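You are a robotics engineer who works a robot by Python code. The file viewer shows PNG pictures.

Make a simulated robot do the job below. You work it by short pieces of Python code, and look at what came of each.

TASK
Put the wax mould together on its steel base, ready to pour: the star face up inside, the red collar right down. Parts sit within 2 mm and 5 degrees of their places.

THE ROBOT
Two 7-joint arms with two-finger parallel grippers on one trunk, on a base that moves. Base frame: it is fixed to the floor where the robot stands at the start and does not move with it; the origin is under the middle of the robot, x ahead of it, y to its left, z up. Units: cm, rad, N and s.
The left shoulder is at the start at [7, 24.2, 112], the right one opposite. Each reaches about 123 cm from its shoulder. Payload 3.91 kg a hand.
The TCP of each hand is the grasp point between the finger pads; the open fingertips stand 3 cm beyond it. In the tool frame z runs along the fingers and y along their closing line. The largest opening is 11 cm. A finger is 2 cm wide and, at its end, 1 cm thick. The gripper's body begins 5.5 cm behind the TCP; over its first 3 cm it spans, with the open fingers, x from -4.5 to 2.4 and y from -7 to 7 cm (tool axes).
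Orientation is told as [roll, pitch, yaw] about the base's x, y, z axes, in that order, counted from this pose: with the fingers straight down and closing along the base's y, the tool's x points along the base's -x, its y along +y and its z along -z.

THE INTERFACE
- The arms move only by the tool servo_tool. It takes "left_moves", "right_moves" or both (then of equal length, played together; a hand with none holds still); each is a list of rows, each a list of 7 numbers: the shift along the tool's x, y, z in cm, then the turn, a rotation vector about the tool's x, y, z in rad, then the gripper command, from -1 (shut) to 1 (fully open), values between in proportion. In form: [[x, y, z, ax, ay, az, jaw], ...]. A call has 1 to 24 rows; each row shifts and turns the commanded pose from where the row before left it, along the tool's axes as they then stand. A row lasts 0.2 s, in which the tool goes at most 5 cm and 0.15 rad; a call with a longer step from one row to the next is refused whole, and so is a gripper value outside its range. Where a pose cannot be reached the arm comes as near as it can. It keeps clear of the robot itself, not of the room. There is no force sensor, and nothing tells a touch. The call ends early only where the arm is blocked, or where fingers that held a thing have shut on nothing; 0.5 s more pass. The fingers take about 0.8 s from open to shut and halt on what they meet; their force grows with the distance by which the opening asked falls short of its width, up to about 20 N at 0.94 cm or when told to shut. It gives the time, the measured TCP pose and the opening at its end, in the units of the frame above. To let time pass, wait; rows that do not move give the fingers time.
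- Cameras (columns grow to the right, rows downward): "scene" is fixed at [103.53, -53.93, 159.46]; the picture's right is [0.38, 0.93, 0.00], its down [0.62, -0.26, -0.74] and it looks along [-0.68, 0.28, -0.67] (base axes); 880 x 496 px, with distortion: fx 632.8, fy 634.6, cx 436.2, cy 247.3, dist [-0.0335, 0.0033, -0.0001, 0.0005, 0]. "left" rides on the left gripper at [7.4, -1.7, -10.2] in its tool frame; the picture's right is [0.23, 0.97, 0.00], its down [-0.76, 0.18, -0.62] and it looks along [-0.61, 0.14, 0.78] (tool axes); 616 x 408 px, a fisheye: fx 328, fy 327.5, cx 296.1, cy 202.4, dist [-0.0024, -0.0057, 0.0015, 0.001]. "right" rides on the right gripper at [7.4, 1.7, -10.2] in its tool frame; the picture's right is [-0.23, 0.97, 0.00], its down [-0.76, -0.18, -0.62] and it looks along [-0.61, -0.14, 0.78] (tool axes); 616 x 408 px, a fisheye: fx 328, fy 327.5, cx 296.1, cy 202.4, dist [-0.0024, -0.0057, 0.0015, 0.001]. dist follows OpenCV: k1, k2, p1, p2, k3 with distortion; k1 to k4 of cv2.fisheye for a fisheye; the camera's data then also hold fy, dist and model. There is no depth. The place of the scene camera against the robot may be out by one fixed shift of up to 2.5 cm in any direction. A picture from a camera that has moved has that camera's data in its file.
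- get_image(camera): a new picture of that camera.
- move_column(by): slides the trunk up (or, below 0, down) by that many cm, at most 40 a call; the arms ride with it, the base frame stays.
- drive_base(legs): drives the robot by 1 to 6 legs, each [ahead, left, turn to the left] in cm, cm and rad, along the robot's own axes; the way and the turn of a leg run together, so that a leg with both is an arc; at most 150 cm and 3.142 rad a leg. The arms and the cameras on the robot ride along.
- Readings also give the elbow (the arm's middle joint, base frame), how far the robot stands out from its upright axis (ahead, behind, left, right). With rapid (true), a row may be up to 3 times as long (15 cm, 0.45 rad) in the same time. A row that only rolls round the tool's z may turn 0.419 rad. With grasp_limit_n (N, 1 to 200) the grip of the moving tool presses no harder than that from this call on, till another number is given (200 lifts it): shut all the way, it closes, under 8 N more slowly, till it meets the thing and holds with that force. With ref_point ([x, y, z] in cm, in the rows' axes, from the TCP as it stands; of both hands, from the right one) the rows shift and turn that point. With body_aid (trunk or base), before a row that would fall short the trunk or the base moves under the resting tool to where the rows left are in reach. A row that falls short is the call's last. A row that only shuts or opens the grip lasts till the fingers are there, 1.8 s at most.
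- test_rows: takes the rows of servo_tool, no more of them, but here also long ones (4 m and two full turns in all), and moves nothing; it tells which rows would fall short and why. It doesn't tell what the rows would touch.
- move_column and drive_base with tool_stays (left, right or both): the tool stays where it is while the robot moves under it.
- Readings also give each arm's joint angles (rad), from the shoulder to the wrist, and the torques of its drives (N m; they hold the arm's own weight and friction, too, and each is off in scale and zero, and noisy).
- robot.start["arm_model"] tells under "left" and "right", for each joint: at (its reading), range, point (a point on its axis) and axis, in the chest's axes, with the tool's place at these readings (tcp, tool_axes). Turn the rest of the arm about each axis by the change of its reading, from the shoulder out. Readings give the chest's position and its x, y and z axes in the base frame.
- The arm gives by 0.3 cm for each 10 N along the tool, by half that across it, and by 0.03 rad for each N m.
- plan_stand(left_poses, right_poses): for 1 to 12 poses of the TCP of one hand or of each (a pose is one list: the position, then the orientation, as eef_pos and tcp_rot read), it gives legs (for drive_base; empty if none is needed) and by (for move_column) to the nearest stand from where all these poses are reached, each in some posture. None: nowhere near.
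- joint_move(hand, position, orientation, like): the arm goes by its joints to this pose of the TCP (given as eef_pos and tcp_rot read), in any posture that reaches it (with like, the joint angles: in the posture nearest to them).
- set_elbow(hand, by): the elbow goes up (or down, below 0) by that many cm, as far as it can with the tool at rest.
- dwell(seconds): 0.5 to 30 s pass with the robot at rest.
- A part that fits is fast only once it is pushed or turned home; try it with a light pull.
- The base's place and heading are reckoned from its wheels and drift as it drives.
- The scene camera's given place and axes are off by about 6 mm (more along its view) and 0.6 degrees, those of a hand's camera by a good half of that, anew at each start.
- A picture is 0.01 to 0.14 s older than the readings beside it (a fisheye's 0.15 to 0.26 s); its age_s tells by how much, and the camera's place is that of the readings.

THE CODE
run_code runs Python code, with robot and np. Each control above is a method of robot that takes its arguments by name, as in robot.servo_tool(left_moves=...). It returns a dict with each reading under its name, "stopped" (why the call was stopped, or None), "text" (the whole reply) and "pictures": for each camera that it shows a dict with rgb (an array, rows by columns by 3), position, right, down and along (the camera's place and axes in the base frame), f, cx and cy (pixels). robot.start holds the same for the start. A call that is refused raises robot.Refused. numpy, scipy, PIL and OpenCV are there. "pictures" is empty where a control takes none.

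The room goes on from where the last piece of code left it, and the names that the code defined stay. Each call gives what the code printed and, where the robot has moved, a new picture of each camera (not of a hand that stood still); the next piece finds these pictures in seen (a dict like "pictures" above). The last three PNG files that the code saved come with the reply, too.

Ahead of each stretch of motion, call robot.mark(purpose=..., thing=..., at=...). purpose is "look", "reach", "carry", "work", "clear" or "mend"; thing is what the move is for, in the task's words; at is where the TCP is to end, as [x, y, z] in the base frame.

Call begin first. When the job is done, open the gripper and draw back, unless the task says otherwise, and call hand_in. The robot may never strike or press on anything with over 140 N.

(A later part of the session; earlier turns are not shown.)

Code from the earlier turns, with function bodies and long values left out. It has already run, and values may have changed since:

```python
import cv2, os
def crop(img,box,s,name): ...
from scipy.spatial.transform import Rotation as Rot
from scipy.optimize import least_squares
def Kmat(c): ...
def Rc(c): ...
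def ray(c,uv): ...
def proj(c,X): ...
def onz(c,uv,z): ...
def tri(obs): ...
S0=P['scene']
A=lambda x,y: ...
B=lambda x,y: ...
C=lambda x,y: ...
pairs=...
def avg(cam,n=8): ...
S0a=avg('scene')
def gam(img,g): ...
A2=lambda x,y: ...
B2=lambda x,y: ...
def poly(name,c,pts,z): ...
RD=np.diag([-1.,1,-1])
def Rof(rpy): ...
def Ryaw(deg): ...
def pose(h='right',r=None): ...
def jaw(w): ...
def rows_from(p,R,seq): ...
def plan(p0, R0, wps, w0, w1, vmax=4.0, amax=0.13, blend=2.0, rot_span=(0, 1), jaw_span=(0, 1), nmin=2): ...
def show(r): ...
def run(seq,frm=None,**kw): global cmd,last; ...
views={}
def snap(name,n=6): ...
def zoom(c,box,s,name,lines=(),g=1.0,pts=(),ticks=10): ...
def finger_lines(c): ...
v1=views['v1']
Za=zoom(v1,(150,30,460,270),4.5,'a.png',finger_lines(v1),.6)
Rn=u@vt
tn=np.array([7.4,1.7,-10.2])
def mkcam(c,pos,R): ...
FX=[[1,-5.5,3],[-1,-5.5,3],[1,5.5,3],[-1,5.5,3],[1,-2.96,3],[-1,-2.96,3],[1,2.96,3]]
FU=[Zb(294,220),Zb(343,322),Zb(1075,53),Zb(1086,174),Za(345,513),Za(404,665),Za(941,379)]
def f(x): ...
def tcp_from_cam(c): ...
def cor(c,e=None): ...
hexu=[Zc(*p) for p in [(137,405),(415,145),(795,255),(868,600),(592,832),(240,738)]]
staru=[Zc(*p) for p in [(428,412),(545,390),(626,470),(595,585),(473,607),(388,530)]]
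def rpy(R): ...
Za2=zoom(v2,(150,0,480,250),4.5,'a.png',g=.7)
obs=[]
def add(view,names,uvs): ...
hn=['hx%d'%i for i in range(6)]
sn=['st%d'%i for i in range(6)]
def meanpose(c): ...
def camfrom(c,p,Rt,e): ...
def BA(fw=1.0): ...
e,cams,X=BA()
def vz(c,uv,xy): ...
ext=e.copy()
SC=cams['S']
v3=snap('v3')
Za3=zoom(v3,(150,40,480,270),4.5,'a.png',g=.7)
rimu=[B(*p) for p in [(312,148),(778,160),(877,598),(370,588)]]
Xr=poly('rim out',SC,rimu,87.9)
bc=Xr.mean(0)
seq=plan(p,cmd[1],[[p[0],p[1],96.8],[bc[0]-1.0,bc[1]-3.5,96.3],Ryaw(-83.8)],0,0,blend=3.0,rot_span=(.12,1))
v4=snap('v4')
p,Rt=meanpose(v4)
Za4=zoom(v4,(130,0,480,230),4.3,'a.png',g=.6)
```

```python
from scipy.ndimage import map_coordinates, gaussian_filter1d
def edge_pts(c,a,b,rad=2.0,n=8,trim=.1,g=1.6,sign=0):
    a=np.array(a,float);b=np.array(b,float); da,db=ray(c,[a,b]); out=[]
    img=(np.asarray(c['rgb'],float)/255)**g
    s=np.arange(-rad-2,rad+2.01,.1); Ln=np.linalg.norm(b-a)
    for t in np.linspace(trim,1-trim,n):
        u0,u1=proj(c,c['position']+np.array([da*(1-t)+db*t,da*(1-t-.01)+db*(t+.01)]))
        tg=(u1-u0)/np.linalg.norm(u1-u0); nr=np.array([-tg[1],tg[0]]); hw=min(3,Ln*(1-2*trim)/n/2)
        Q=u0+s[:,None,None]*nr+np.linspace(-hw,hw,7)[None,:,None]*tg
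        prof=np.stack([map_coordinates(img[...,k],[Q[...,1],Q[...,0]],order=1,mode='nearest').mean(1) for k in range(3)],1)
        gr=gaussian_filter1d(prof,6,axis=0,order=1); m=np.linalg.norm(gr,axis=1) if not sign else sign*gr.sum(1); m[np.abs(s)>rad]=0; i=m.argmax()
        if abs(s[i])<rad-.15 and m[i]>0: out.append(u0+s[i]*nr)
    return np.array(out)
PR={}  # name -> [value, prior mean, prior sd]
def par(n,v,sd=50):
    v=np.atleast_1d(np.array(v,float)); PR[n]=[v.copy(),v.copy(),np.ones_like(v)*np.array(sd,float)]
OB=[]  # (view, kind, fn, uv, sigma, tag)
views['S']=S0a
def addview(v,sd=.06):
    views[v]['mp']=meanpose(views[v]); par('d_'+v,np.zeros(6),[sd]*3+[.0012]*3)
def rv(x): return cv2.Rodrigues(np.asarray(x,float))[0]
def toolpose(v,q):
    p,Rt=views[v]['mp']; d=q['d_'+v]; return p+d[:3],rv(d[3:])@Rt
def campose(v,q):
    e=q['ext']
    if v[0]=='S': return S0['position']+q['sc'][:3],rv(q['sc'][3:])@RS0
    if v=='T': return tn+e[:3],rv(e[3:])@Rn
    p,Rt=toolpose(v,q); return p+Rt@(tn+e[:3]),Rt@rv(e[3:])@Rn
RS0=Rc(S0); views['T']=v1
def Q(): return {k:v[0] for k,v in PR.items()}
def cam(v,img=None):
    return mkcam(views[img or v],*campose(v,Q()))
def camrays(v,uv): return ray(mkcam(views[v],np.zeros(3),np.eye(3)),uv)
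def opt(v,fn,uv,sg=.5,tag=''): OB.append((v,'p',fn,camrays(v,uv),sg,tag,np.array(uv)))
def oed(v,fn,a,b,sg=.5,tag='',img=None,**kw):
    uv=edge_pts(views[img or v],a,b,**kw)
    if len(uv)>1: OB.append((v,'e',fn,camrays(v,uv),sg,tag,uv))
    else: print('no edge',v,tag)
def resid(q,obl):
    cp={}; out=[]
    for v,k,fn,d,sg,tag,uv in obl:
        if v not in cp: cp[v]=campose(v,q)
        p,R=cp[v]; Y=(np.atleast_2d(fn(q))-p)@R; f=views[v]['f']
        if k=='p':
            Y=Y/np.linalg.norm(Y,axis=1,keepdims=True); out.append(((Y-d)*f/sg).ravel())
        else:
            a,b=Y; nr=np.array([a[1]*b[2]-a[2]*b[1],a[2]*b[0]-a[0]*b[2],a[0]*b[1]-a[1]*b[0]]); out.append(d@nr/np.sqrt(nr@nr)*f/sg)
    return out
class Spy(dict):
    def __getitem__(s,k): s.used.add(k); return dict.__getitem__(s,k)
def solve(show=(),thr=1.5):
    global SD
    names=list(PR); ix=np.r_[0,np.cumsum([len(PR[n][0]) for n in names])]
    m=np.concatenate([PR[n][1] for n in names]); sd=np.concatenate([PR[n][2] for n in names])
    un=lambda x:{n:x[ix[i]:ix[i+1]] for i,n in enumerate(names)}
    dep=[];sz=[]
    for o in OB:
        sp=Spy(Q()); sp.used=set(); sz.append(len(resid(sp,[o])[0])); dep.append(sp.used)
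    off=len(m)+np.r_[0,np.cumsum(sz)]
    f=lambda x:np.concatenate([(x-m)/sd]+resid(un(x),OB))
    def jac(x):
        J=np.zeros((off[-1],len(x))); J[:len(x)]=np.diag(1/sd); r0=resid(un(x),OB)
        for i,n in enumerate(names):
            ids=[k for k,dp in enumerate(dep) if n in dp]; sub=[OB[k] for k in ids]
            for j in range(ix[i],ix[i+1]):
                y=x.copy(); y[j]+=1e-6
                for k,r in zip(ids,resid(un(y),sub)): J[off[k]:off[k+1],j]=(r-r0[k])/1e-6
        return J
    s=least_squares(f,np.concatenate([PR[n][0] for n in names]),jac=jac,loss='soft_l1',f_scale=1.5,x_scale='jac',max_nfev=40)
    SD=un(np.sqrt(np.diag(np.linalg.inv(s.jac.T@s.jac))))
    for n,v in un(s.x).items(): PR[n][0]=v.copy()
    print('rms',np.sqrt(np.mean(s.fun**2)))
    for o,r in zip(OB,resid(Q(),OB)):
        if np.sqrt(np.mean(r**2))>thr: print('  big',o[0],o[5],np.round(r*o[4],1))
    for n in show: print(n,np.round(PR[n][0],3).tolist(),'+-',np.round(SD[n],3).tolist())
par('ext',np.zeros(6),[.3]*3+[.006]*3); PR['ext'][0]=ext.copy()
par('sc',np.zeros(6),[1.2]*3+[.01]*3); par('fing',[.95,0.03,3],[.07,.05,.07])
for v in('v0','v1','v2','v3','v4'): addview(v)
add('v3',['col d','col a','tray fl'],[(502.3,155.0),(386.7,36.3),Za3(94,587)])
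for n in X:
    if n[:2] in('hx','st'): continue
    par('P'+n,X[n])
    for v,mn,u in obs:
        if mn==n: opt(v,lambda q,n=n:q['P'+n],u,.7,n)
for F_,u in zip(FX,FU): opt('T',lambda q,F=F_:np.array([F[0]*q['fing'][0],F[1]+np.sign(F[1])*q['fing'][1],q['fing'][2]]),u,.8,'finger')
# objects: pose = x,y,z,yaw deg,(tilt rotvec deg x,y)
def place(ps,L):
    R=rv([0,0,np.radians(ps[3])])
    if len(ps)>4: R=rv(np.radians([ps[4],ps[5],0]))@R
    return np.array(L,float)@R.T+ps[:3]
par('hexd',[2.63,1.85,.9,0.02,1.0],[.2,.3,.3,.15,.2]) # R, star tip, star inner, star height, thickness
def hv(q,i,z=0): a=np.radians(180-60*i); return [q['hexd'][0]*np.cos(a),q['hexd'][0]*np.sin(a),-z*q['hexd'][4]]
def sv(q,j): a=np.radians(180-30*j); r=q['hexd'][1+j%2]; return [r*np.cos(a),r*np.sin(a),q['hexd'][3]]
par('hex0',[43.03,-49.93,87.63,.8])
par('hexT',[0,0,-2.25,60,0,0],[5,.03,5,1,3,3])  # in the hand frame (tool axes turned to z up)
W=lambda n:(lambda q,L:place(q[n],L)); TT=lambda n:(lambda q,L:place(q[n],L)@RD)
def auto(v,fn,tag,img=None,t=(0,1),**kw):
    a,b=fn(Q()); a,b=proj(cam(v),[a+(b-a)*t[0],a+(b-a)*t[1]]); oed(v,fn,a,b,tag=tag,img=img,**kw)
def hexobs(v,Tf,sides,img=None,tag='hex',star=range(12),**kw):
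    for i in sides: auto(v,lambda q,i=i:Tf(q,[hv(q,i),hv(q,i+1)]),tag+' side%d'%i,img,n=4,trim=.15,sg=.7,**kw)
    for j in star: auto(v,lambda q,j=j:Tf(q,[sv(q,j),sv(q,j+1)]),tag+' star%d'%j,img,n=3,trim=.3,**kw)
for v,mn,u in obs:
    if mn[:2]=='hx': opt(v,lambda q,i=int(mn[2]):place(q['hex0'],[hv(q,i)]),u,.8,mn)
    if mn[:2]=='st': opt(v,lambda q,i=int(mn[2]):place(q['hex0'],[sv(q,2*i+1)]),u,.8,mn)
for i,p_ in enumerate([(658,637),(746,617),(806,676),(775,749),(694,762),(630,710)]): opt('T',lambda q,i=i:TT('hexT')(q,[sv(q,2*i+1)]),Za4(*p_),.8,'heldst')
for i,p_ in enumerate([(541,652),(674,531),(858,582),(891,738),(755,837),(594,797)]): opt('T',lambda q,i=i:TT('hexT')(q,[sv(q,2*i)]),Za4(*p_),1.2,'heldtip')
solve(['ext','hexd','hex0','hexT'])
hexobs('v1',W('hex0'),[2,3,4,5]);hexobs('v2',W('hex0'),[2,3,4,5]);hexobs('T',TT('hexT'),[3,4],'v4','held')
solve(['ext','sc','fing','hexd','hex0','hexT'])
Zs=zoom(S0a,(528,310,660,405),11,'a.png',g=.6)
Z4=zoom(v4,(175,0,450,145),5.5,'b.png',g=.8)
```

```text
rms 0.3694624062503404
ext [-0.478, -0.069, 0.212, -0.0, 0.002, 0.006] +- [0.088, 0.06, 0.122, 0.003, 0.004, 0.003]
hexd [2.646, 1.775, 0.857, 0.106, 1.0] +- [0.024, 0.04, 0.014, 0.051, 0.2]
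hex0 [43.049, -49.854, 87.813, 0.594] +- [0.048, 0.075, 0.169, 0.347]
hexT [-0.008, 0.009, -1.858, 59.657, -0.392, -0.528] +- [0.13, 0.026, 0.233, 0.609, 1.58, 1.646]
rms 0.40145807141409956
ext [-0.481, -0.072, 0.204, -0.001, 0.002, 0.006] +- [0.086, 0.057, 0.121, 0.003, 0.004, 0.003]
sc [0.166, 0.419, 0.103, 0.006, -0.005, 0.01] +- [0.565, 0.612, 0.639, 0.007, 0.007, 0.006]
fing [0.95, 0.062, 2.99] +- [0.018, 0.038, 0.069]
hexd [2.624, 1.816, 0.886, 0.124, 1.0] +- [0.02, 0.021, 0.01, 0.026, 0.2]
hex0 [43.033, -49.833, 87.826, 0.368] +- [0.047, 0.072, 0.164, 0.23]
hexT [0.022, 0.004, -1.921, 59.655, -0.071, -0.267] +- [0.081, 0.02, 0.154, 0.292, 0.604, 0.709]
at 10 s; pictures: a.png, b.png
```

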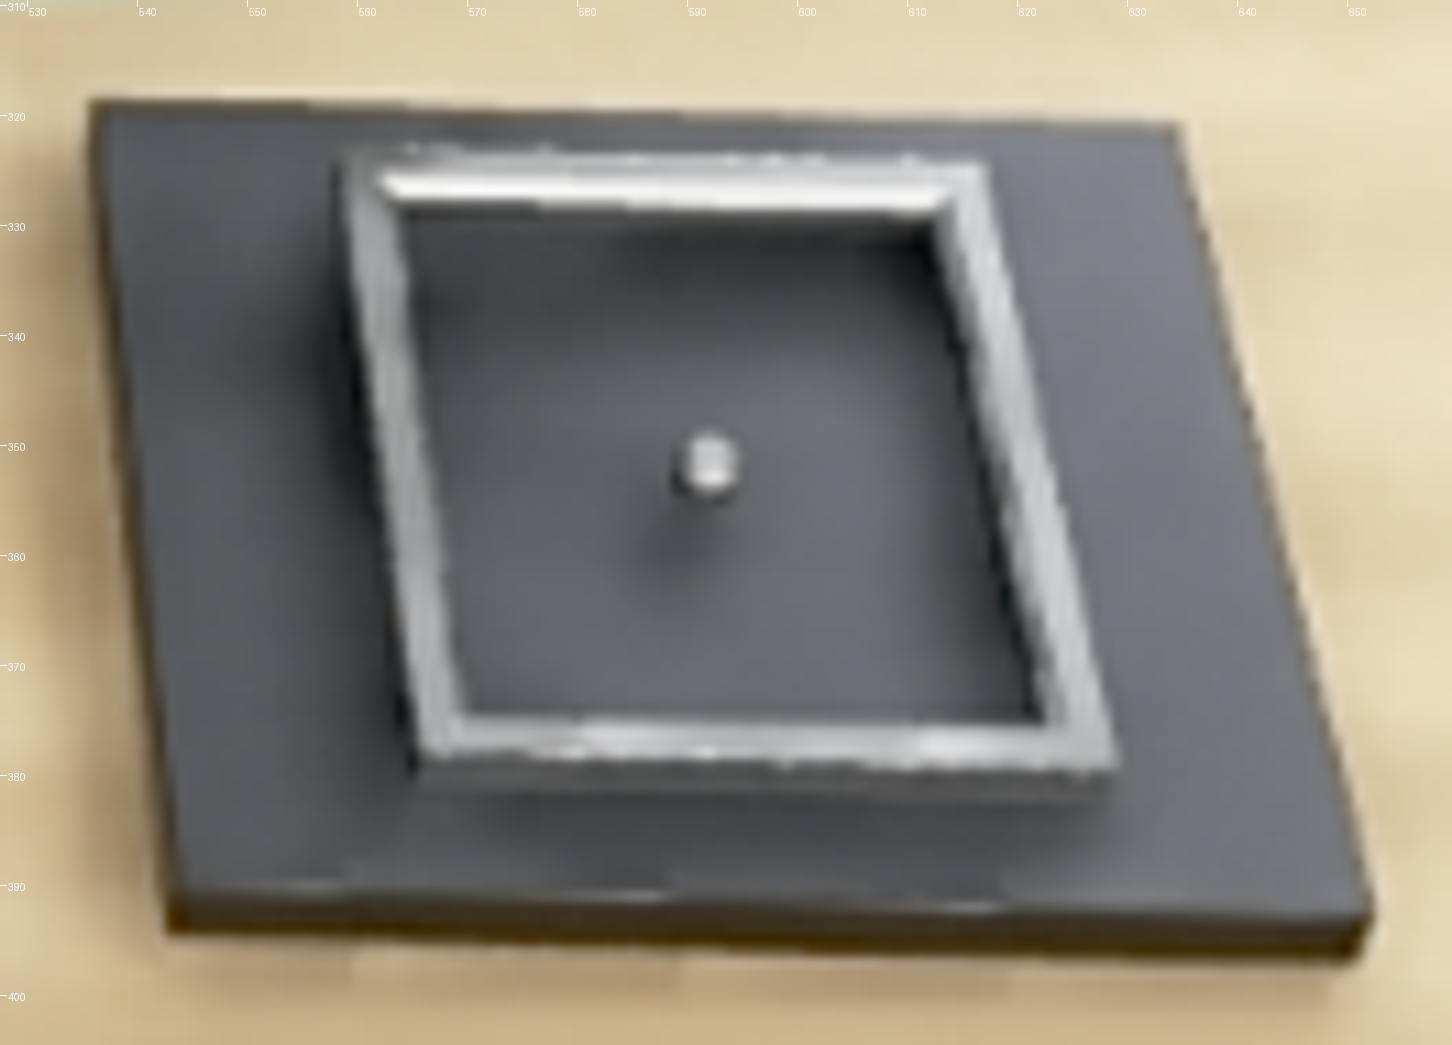

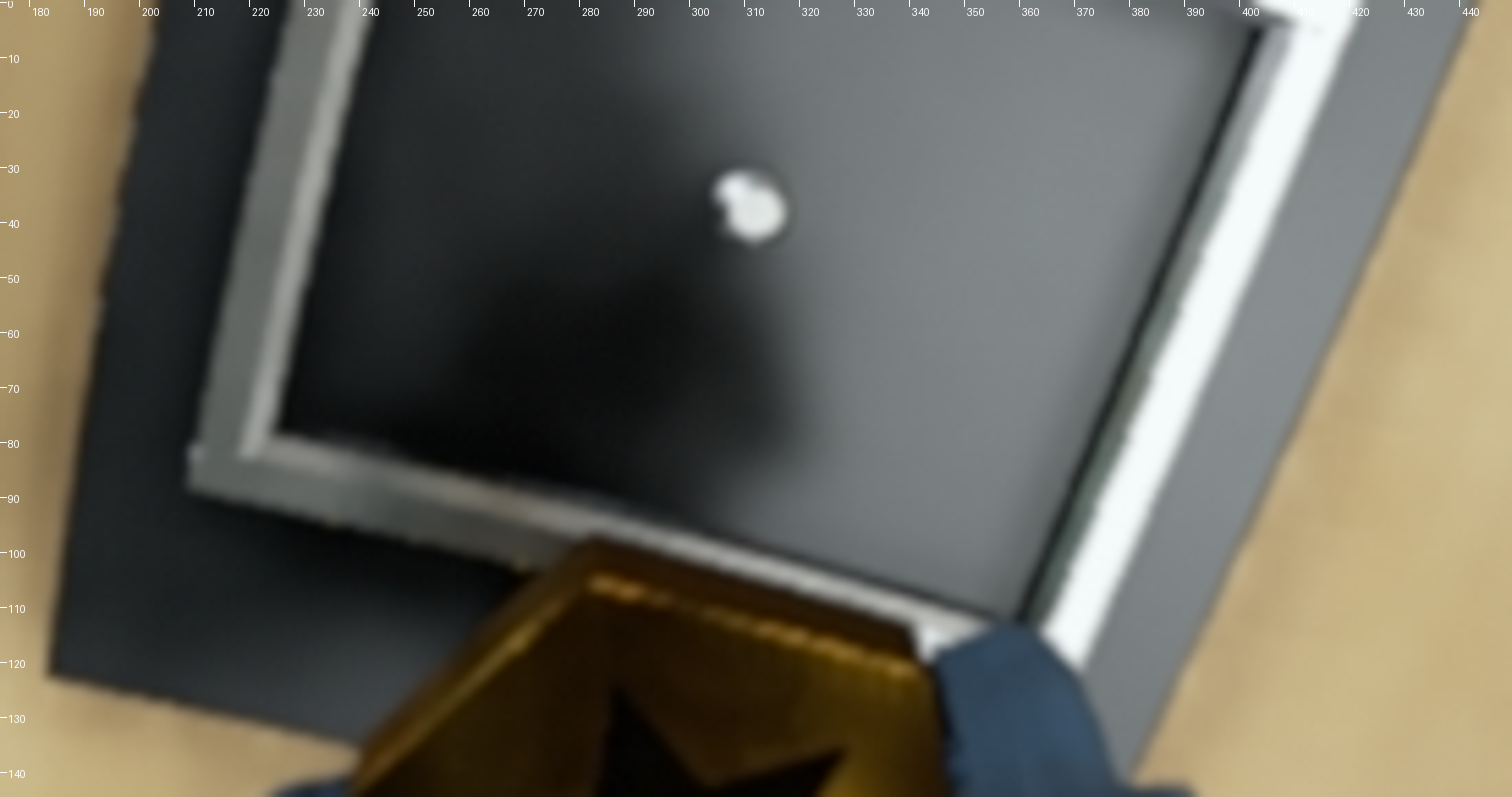

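```python
_resid=resid
def resid(q,obl):
    rr=iter(_resid(q,[o for o in obl if o[1]!='g']))
    return [np.atleast_1d(o[2](q))/o[4] if o[1]=='g' else next(rr) for o in obl]
def ogen(fn,sg,tag=''): OB.append(('-','g',fn,None,sg,tag,None))
def held(v,n,q,L=[[0,0,0]]):
    p,Rt=toolpose(v,q); return p+TT(n)(q,L)@Rt.T
ogen(lambda q:(held('v3','hexT',q)[0]-q['hex0'][:3])[2],.02,'z same')
ogen(lambda q:(held('v3','hexT',q)[0]-q['hex0'][:3])@Ryaw(-59.3)[:,0],.04,'x same')
par('base',[59.6,-11.35,87.1,-23.5]); par('plate',[6.45,7.45],.3); par('rim',[4.2,3.6,.7,.25,.8,.45,.6],[.3,.3,.2,.1,.3,.2,.2]) # inner a,b, wall, chamfer, height, chamfer foot height, pin height
SG=[(-1,-1),(-1,1),(1,1),(1,-1)]
def bpt(q,kind,i):
    sx,sy=SG[i%4]; a,b,w,ch,h,hc,hp=q['rim']
    L={'plate':lambda:[sx*q['plate'][0],sy*q['plate'][1],0],'out':lambda:[sx*(a+w),sy*(b+w),h],'outb':lambda:[sx*(a+w),sy*(b+w),0],'ct':lambda:[sx*(a+ch),sy*(b+ch),h],'in':lambda:[sx*a,sy*b,hc],'inb':lambda:[sx*a,sy*b,0],'pin':lambda:[0,0,hp]}[kind]()
    return place(q['base'],L)
BP=lambda kind,i:(lambda q:bpt(q,kind,i)); BE=lambda kind,i:(lambda q:np.array([bpt(q,kind,i),bpt(q,kind,i+1)]))
for kind,i,p_ in[('plate',0,(88,99)),('plate',1,(1182,125)),('plate',2,(1375,912)),('plate',3,(170,893)),('out',1,(985,161)),('out',2,(1119,768)),('out',3,(420,757)),('out',0,(343,150)),('ct',0,(372,172)),('in',0,(402,203)),('in',1,(937,211)),('outb',2,(1108,803))]: opt('S',BP(kind,i),Zs(*p_),.6,kind+str(i))
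opt('S',BP('pin',0),Zs(711,458),.7,'pin')
for kind,i,p_ in[('plate',0,(47,678)),('out',0,(186,489)),('ct',0,(238,458)),('in',0,(275,432)),('inb',3,(1013,622)),('inb',2,(1253,22)),('pin',0,(756,213))]: opt('v4',BP(kind,i),Z4(*p_),.7 if kind!='inb' else 2,kind+str(i))
solve()
for kind,i,t in[('plate',0,(.02,.6)),('plate',3,(.72,.98)),('plate',2,(.35,.85)),('out',0,(.1,.75)),('in',0,(.05,.75)),('ct',0,(.05,.75)),('in',3,(.1,.95)),('out',3,(.65,.98)),('out',2,(.15,.85))]:
    auto('v4',BE(kind,i),kind+str(i),t=t,n=6,sg=.7)
for kind,i in[('plate',0),('plate',1),('out',1),('out',3),('out',2),('in',0)]: auto('S',BE(kind,i),kind+str(i),n=6,sg=.7,rad=1.5)
solve(['ext','sc','hexd','hex0','hexT','base','plate','rim','d_v4'])
def base_lines(q): return [([bpt(q,k,i) for i in range(5)],col) for k,col in(('plate','cyan'),('out','lime'),('ct','orange'),('in','red'),('inb','magenta'))]
def opts(v): return [(o[6],'yellow') for o in OB if o[0]==v]
zoom(cam('v4'),(175,0,450,145),5.5,'b.png',base_lines(Q()),g=.8,pts=opts('v4'))
zoom(cam('S'),(528,310,660,405),9,'a.png',base_lines(Q()),g=.6,pts=opts('S'))
```

```text
rms 0.40462336107452296
rms 0.3961691019897735
ext [-0.474, -0.019, 0.204, 0.002, 0.002, 0.007] +- [0.082, 0.044, 0.121, 0.002, 0.004, 0.003]
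sc [0.715, 0.915, 0.49, -0.003, -0.004, 0.008] +- [0.428, 0.471, 0.419, 0.004, 0.006, 0.004]
hexd [2.638, 1.832, 0.892, 0.121, 1.0] +- [0.018, 0.02, 0.009, 0.026, 0.2]
hex0 [43.044, -49.855, 87.74, 0.307] +- [0.046, 0.067, 0.148, 0.22]
hexT [0.098, -0.004, -2.048, 59.596, -0.194, -0.647] +- [0.068, 0.019, 0.136, 0.283, 0.604, 0.617]
base [59.92, -11.215, 87.111, -23.741] +- [0.067, 0.086, 0.162, 0.202]
plate [6.496, 7.479] +- [0.035, 0.039]
rim [4.242, 3.642, 0.705, 0.233, 0.827, 0.609, 0.607] +- [0.032, 0.03, 0.025, 0.026, 0.058, 0.077, 0.12]
d_v4 [-0.012, -0.011, 0.001, -0.0, 0.0, -0.0] +- [0.059, 0.06, 0.059, 0.001, 0.001, 0.001]
at 10 s; pictures: b.png, a.png
```

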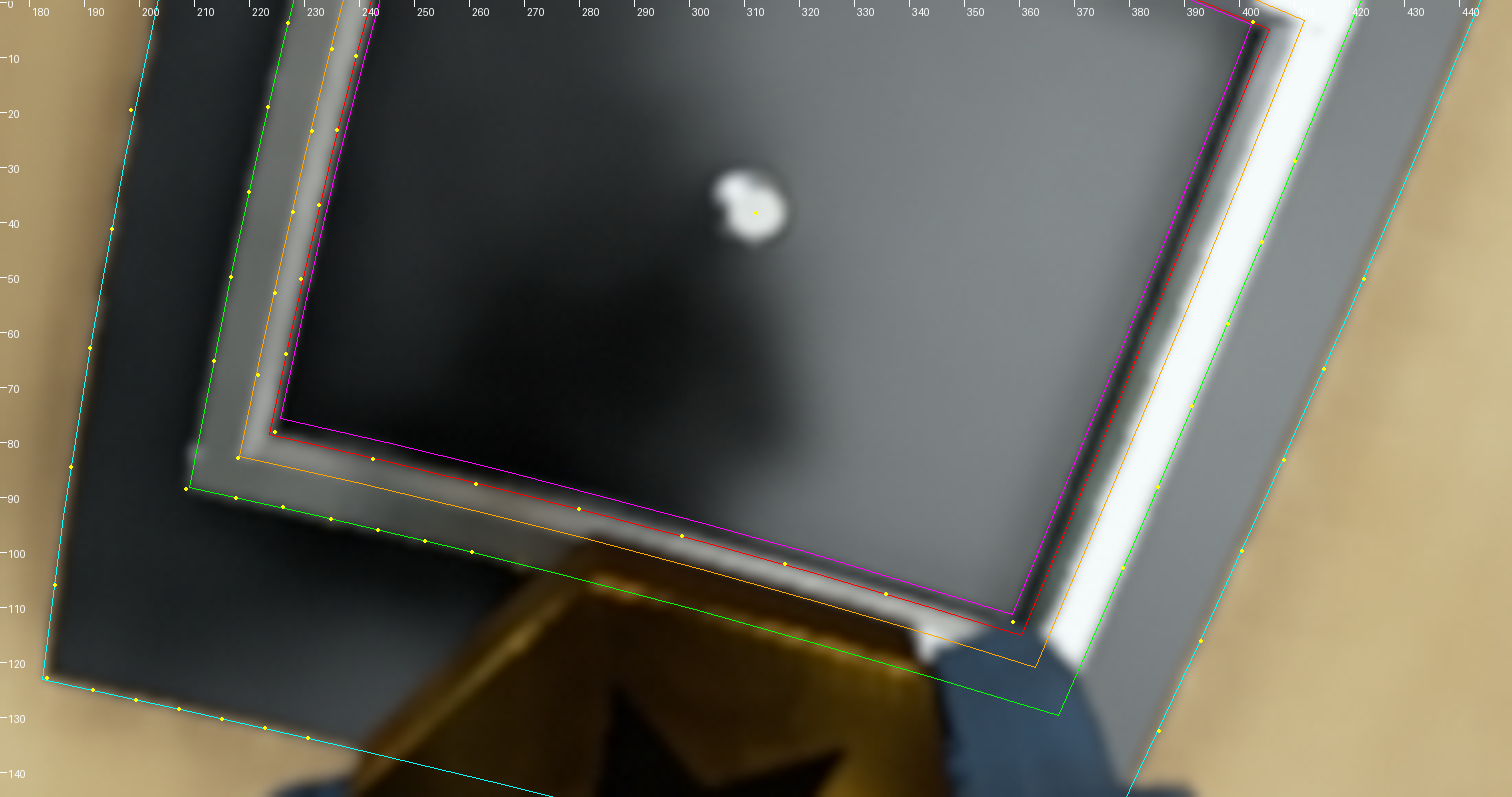

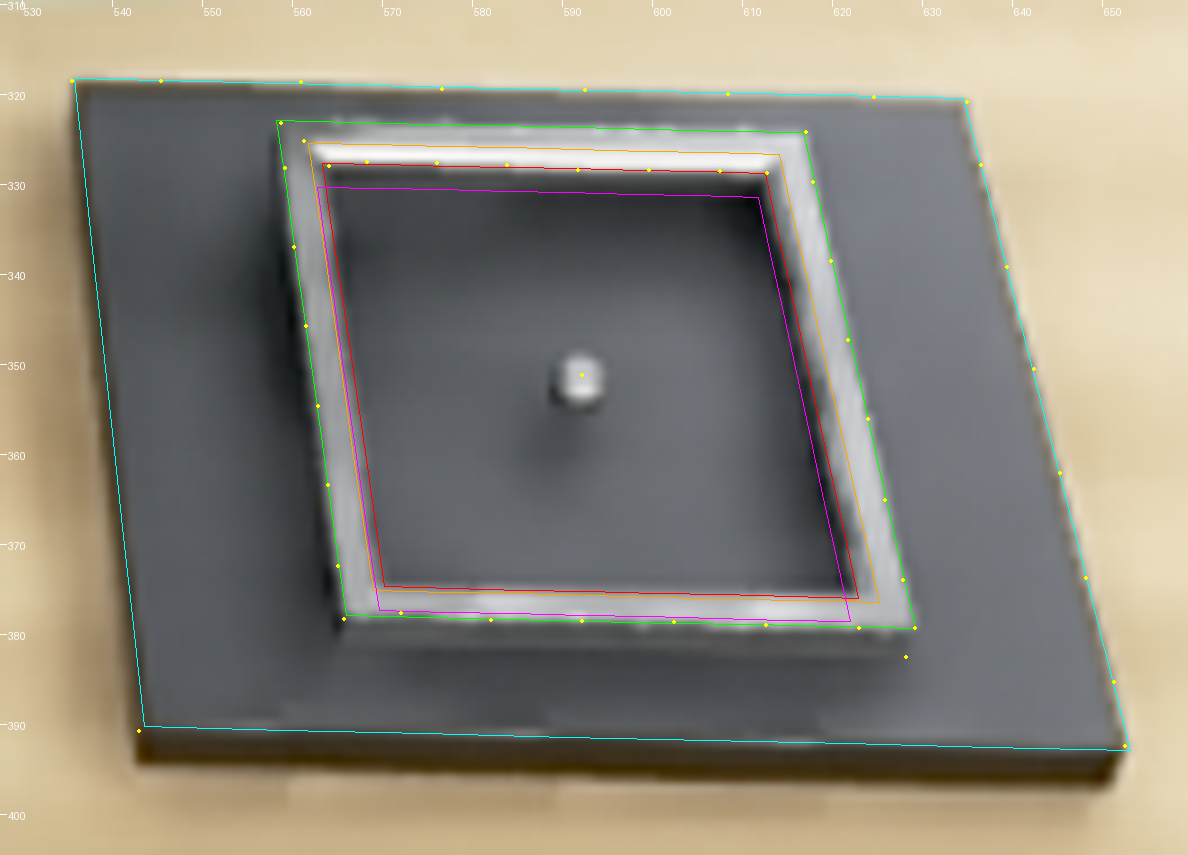

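```python
def tcp_for(n,xy,yaw,q=None):
    # TCP xy and hand yaw that put held thing n at xy with this yaw
    q=q or Q(); ps=q[n]; psi=yaw-ps[3]; return np.array(xy)-(rv([0,0,np.radians(psi)])@ps[:3])[:2],psi
q=Q(); print([ (v,toolpose(v,q)[0]) for v in('v0','v1','v2','v3','v4')])
xy,psi=tcp_for('hexT',q['base'][:2],q['base'][3]); print(xy,psi)
p,_=toolpose('v4',q)
seq=plan(p,cmd[1],[[*xy,92.8],[*xy,91.4],Ryaw(psi)],0,0,vmax=2,blend=1.5)
run(seq,frm=(p,cmd[1]))
v5=snap('v5'); addview('v5'); print(v5['mp'][0],rpy(v5['mp'][1]))
Z5=zoom(cam('v5'),(130,0,490,250),4.2,'a.png',base_lines(Q()),g=.6)
```

```text
[('v0', array([ 46.49, -70.22, 111.78])), ('v1', array([ 42.52, -50.02, 100.07])), ('v2', array([ 43.2 , -50.06,  93.  ])), ('v3', array([ 42.88, -49.81,  89.79])), ('v4', array([ 58.55, -15.03,  96.16]))]
[ 59.91 -11.12] -83.33777587372442
6 rows; aim [ 59.91 -11.12  91.4 ]
t 12.0 stopped None pos [60.05, -11.06, 91.56] rot deg [ -0.17  -0.17 -83.42] w 4.56
  q [-0.983, 2.534, 0.878, 2.208, 1.785, -1.045, 2.831] tau [43.19, 4.54, 11.78, -4.23, -0.03, 0.06, -0.27] chest [1.16, -0.11, 112.0]
[ 60.02 -11.04  91.54] [ -0.1   -0.16 -83.38]
at 12 s; pictures: scene, right, a.png
```

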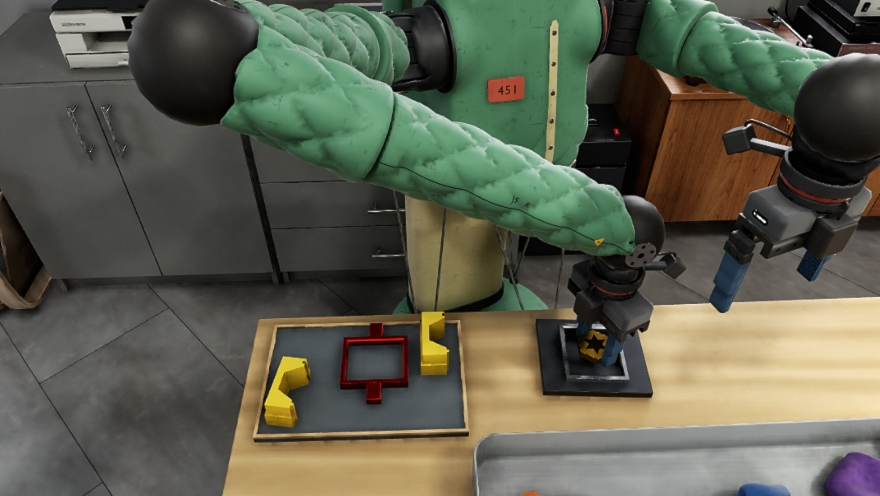

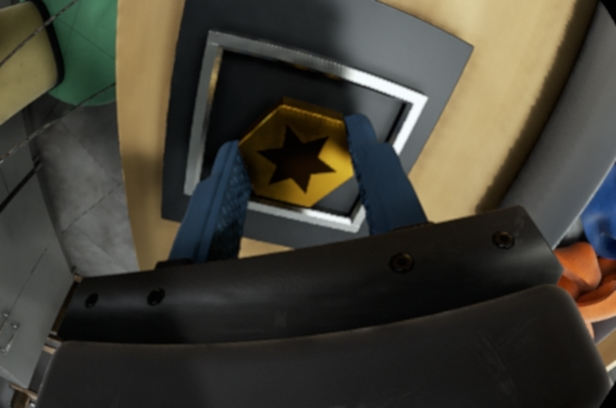

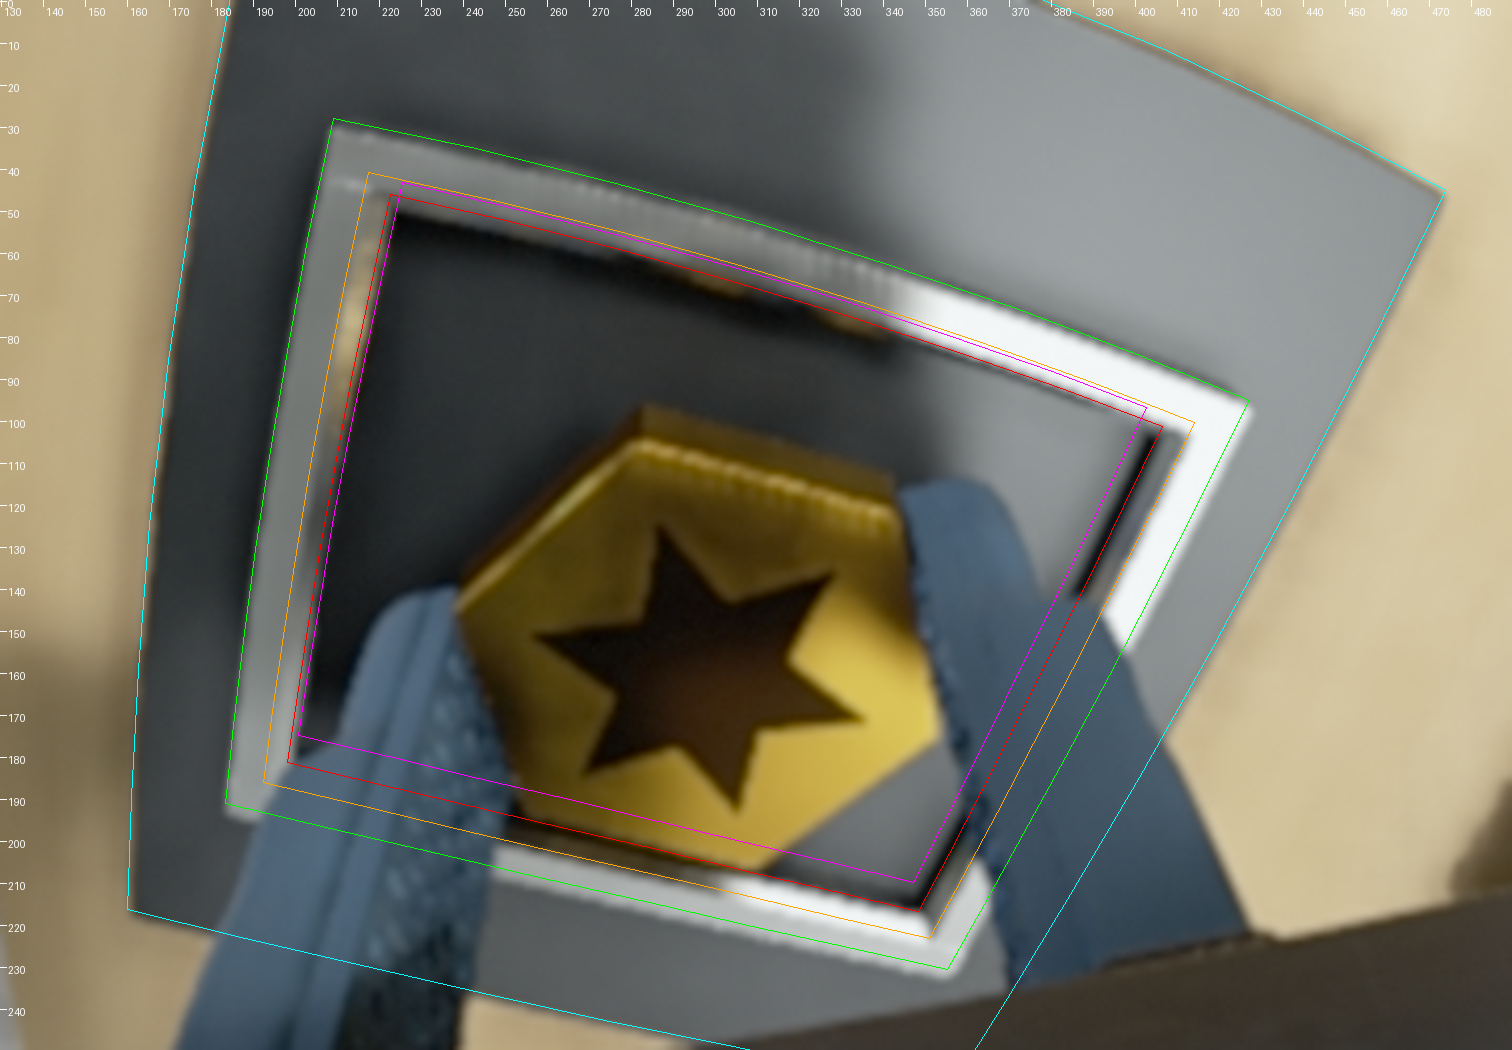

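```python
for kind,i,p_ in[('plate',0,(130,914)),('plate',2,(1444,196)),('out',0,(227,813)),('out',1,(331,129)),('out',2,(1252,409)),('out',3,(949,980))]: opt('v5',BP(kind,i),Z5(*p_),.8,kind+str(i))
solve()
for kind,i,t in[('plate',0,(.02,.75)),('plate',1,(.65,.98)),('plate',2,(.02,.5)),('plate',3,(.35,.6)),('out',0,(.02,.98)),('out',1,(.02,.98)),('out',2,(.02,.4)),('out',3,(.02,.6)),('in',1,(.02,.3)),('ct',2,(.02,.35))]:
    auto('v5',BE(kind,i),kind+str(i),t=t,n=6,sg=.7)
views['S5']=avg('scene')
def HW(v,n): return lambda q,L:held(v,n,q,L)
for i in(5,0): auto('T',lambda q,i=i:TT('hexT')(q,[hv(q,i+1,1),hv(q,i+2,1)]),'held bottom',img='v5' if i==0 else 'v4',n=4,sg=.8,rad=2.5)
solve(['ext','hexd','hexT','base','d_v5'])
def hex_lines(Tf,q): return [(Tf(q,[hv(q,i) for i in range(7)]),'white'),(Tf(q,[hv(q,i,1) for i in range(7)]),'cyan'),(Tf(q,[sv(q,i) for i in range(13)]),'white')]
q=Q(); print(held('v5','hexT',q)[0]-q['base'][:3],toolpose('v5',q)[0])
Zs5=zoom(cam('S5'),(548,315,640,390),13,'a.png',base_lines(q)+hex_lines(HW('v5','hexT'),q),g=.6)
zoom(cam('v5'),(130,0,490,250),4.2,'b.png',base_lines(q)+hex_lines(HW('v5','hexT'),q),g=.6)
```

```text
rms 0.3962521573836562
rms 0.41025845773881836
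ext [-0.474, -0.005, 0.214, 0.003, 0.002, 0.007] +- [0.076, 0.04, 0.12, 0.002, 0.003, 0.002]
hexd [2.64, 1.834, 0.893, 0.12, 0.933] +- [0.018, 0.02, 0.009, 0.025, 0.075]
hexT [0.109, -0.004, -2.065, 59.601, -0.28, -0.639] +- [0.066, 0.019, 0.134, 0.276, 0.594, 0.597]
base [59.92, -11.246, 87.161, -23.622] +- [0.047, 0.073, 0.142, 0.162]
d_v5 [-0.005, 0.034, -0.025, 0.0, 0.0, -0.0] +- [0.044, 0.053, 0.047, 0.001, 0.001, 0.001]
[0.1  0.12 2.29] [ 60.02 -11.01  91.52]
at 12 s; pictures: a.png, b.png
```

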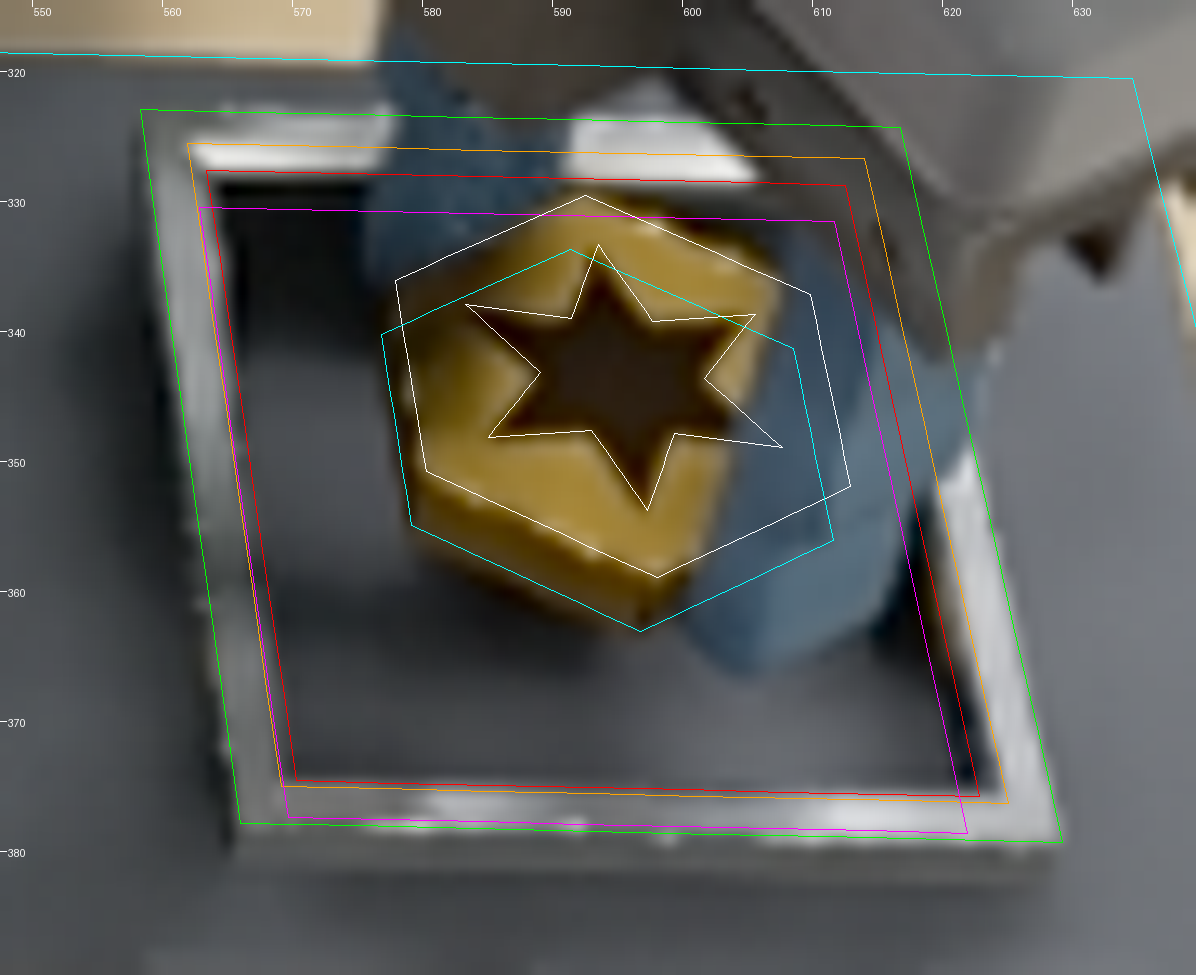

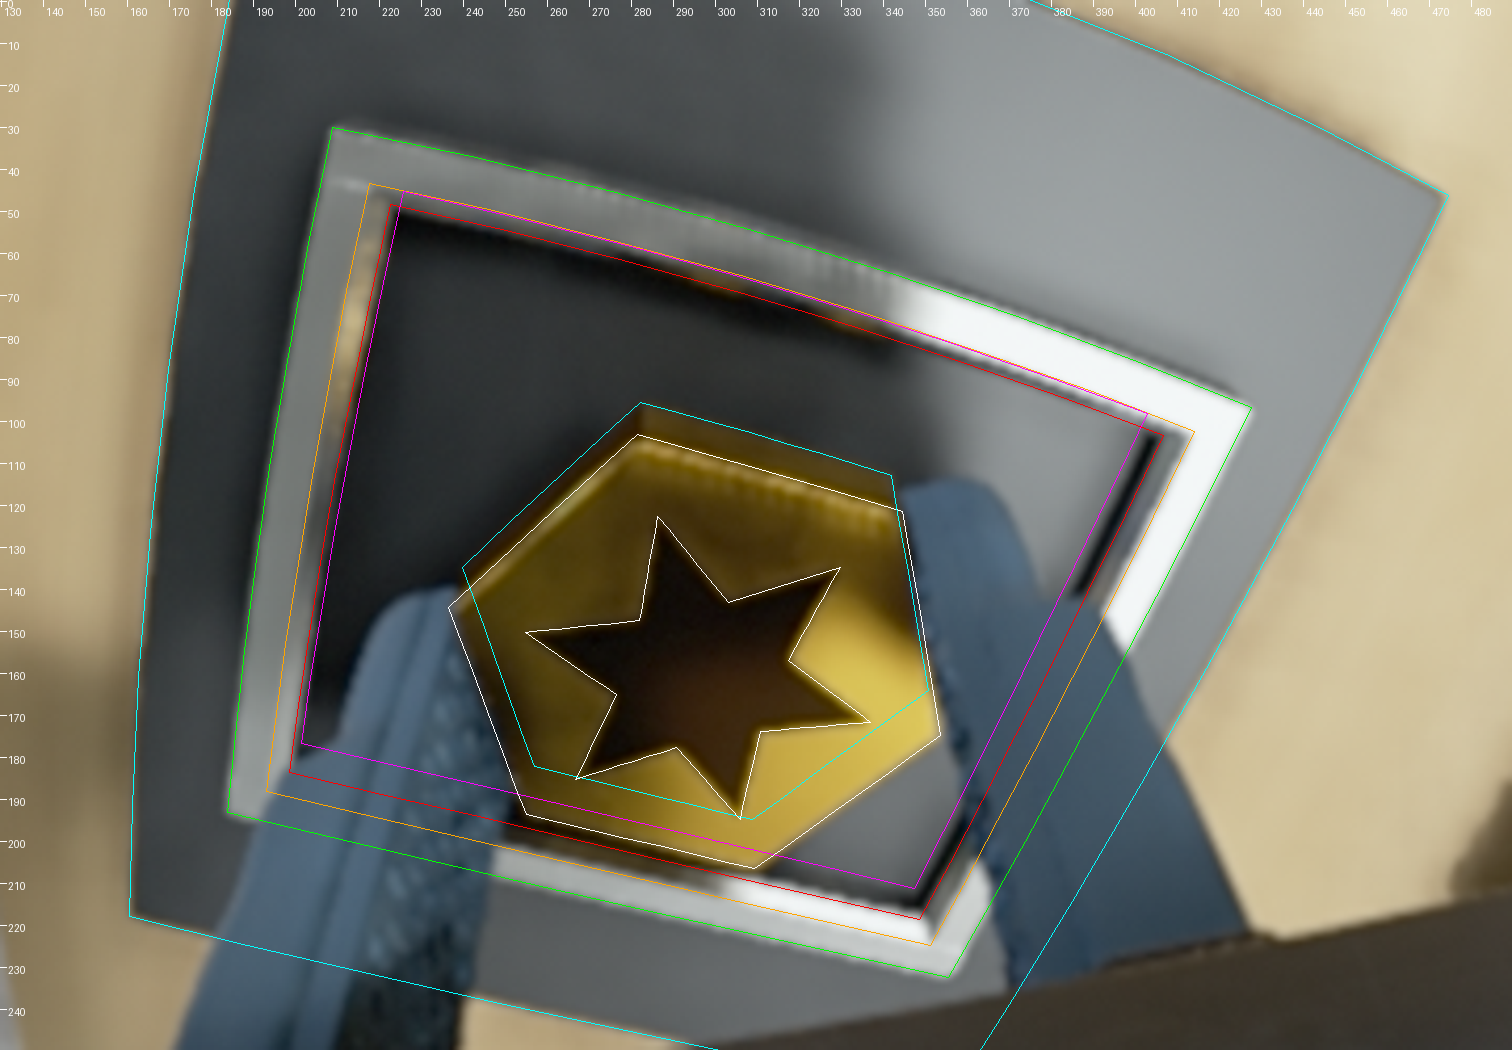

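```python
hexobs('S5',HW('v5','hexT'),[],star=[0,1,2,3,7,8,9,10,11],tag='S5',rad=1.2) if False else None
q=Q(); st=proj(cam('S5'),held('v5','hexT',q,[sv(q,j) for j in range(13)]))
vis=[j for j in range(12) if max(st[j][0],st[j+1][0])<601]
hexobs('S5',HW('v5','hexT'),[],star=vis,tag='S5',rad=1.2,sg=.8)
solve(['hexT','base'])
q=Q(); off=held('v5','hexT',q,[[0,0,-1]])[0]-q['base'][:3]; print(off)
p,_=toolpose('v5',q); xy=p[:2]-off[:2]
seq=[([*xy,91.2],Ryaw(-83.25),-1),([*xy,90.95],Ryaw(-83.25),-1),([*xy,90.7],Ryaw(-83.25),-1),([*xy,90.45],Ryaw(-83.25),-1),([*xy,90.2],Ryaw(-83.25),-1)]
run(seq,frm=(p,cmd[1]))
def base_track(v,edges,rad=3.5):
    n0=len(OB)
    for kind,i,t in edges: auto(v,BE(kind,i),kind+str(i),t=t,n=6,sg=.7,rad=rad)
    solve(thr=99); del OB[n0:]
    for kind,i,t in edges: auto(v,BE(kind,i),kind+str(i),t=t,n=6,sg=.7)
    solve(['d_'+v])
v6=snap('v6'); addview('v6'); print(v6['mp'][0],rpy(v6['mp'][1]))
base_track('v6',[('plate',0,(.02,.75)),('plate',1,(.65,.98)),('plate',2,(.02,.5)),('out',0,(.15,.98)),('out',1,(.02,.98)),('out',2,(.02,.3)),('out',3,(.2,.6))])
q=Q(); print(toolpose('v6',q)[0],held('v6','hexT',q)[0]-q['base'][:3])
views['S6']=avg('scene')
zoom(cam('S6'),(548,315,640,390),11,'a.png',base_lines(q)+hex_lines(HW('v6','hexT'),q),g=.6)
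zoom(cam('v6'),(130,0,490,260),4.2,'b.png',base_lines(q)+hex_lines(HW('v6','hexT'),q),g=.6)
```

```text
rms 0.4070299851423446
hexT [0.131, -0.009, -2.1, 59.599, -0.36, -0.621] +- [0.059, 0.018, 0.125, 0.267, 0.582, 0.584]
base [59.923, -11.24, 87.184, -23.593] +- [0.047, 0.072, 0.138, 0.156]
[0.09 0.07 1.24]
5 rows; aim [np.float64(59.9261839456193), np.float64(-11.08820521259059), 90.2]
t 13.1 stopped None pos [59.96, -11.02, 90.4] rot deg [  0.    -0.17 -83.25] w 4.56
  q [-0.995, 2.539, 0.864, 2.21, 1.765, -1.03, 2.84] tau [39.58, 4.72, 8.89, -2.34, 0.13, 0.04, -0.31] chest [1.16, -0.11, 112.01]
[ 59.91 -11.02  90.36] [ -0.03  -0.14 -83.29]
rms 0.41857156136830675
rms 0.4190404866652423
d_v6 [0.008, -0.029, 0.063, -0.0, -0.0, -0.0] +- [0.036, 0.042, 0.045, 0.001, 0.001, 0.001]
[ 59.92 -11.05  90.43] [0.01 0.03 1.18]
at 13 s; pictures: scene, right, a.png, b.png
```

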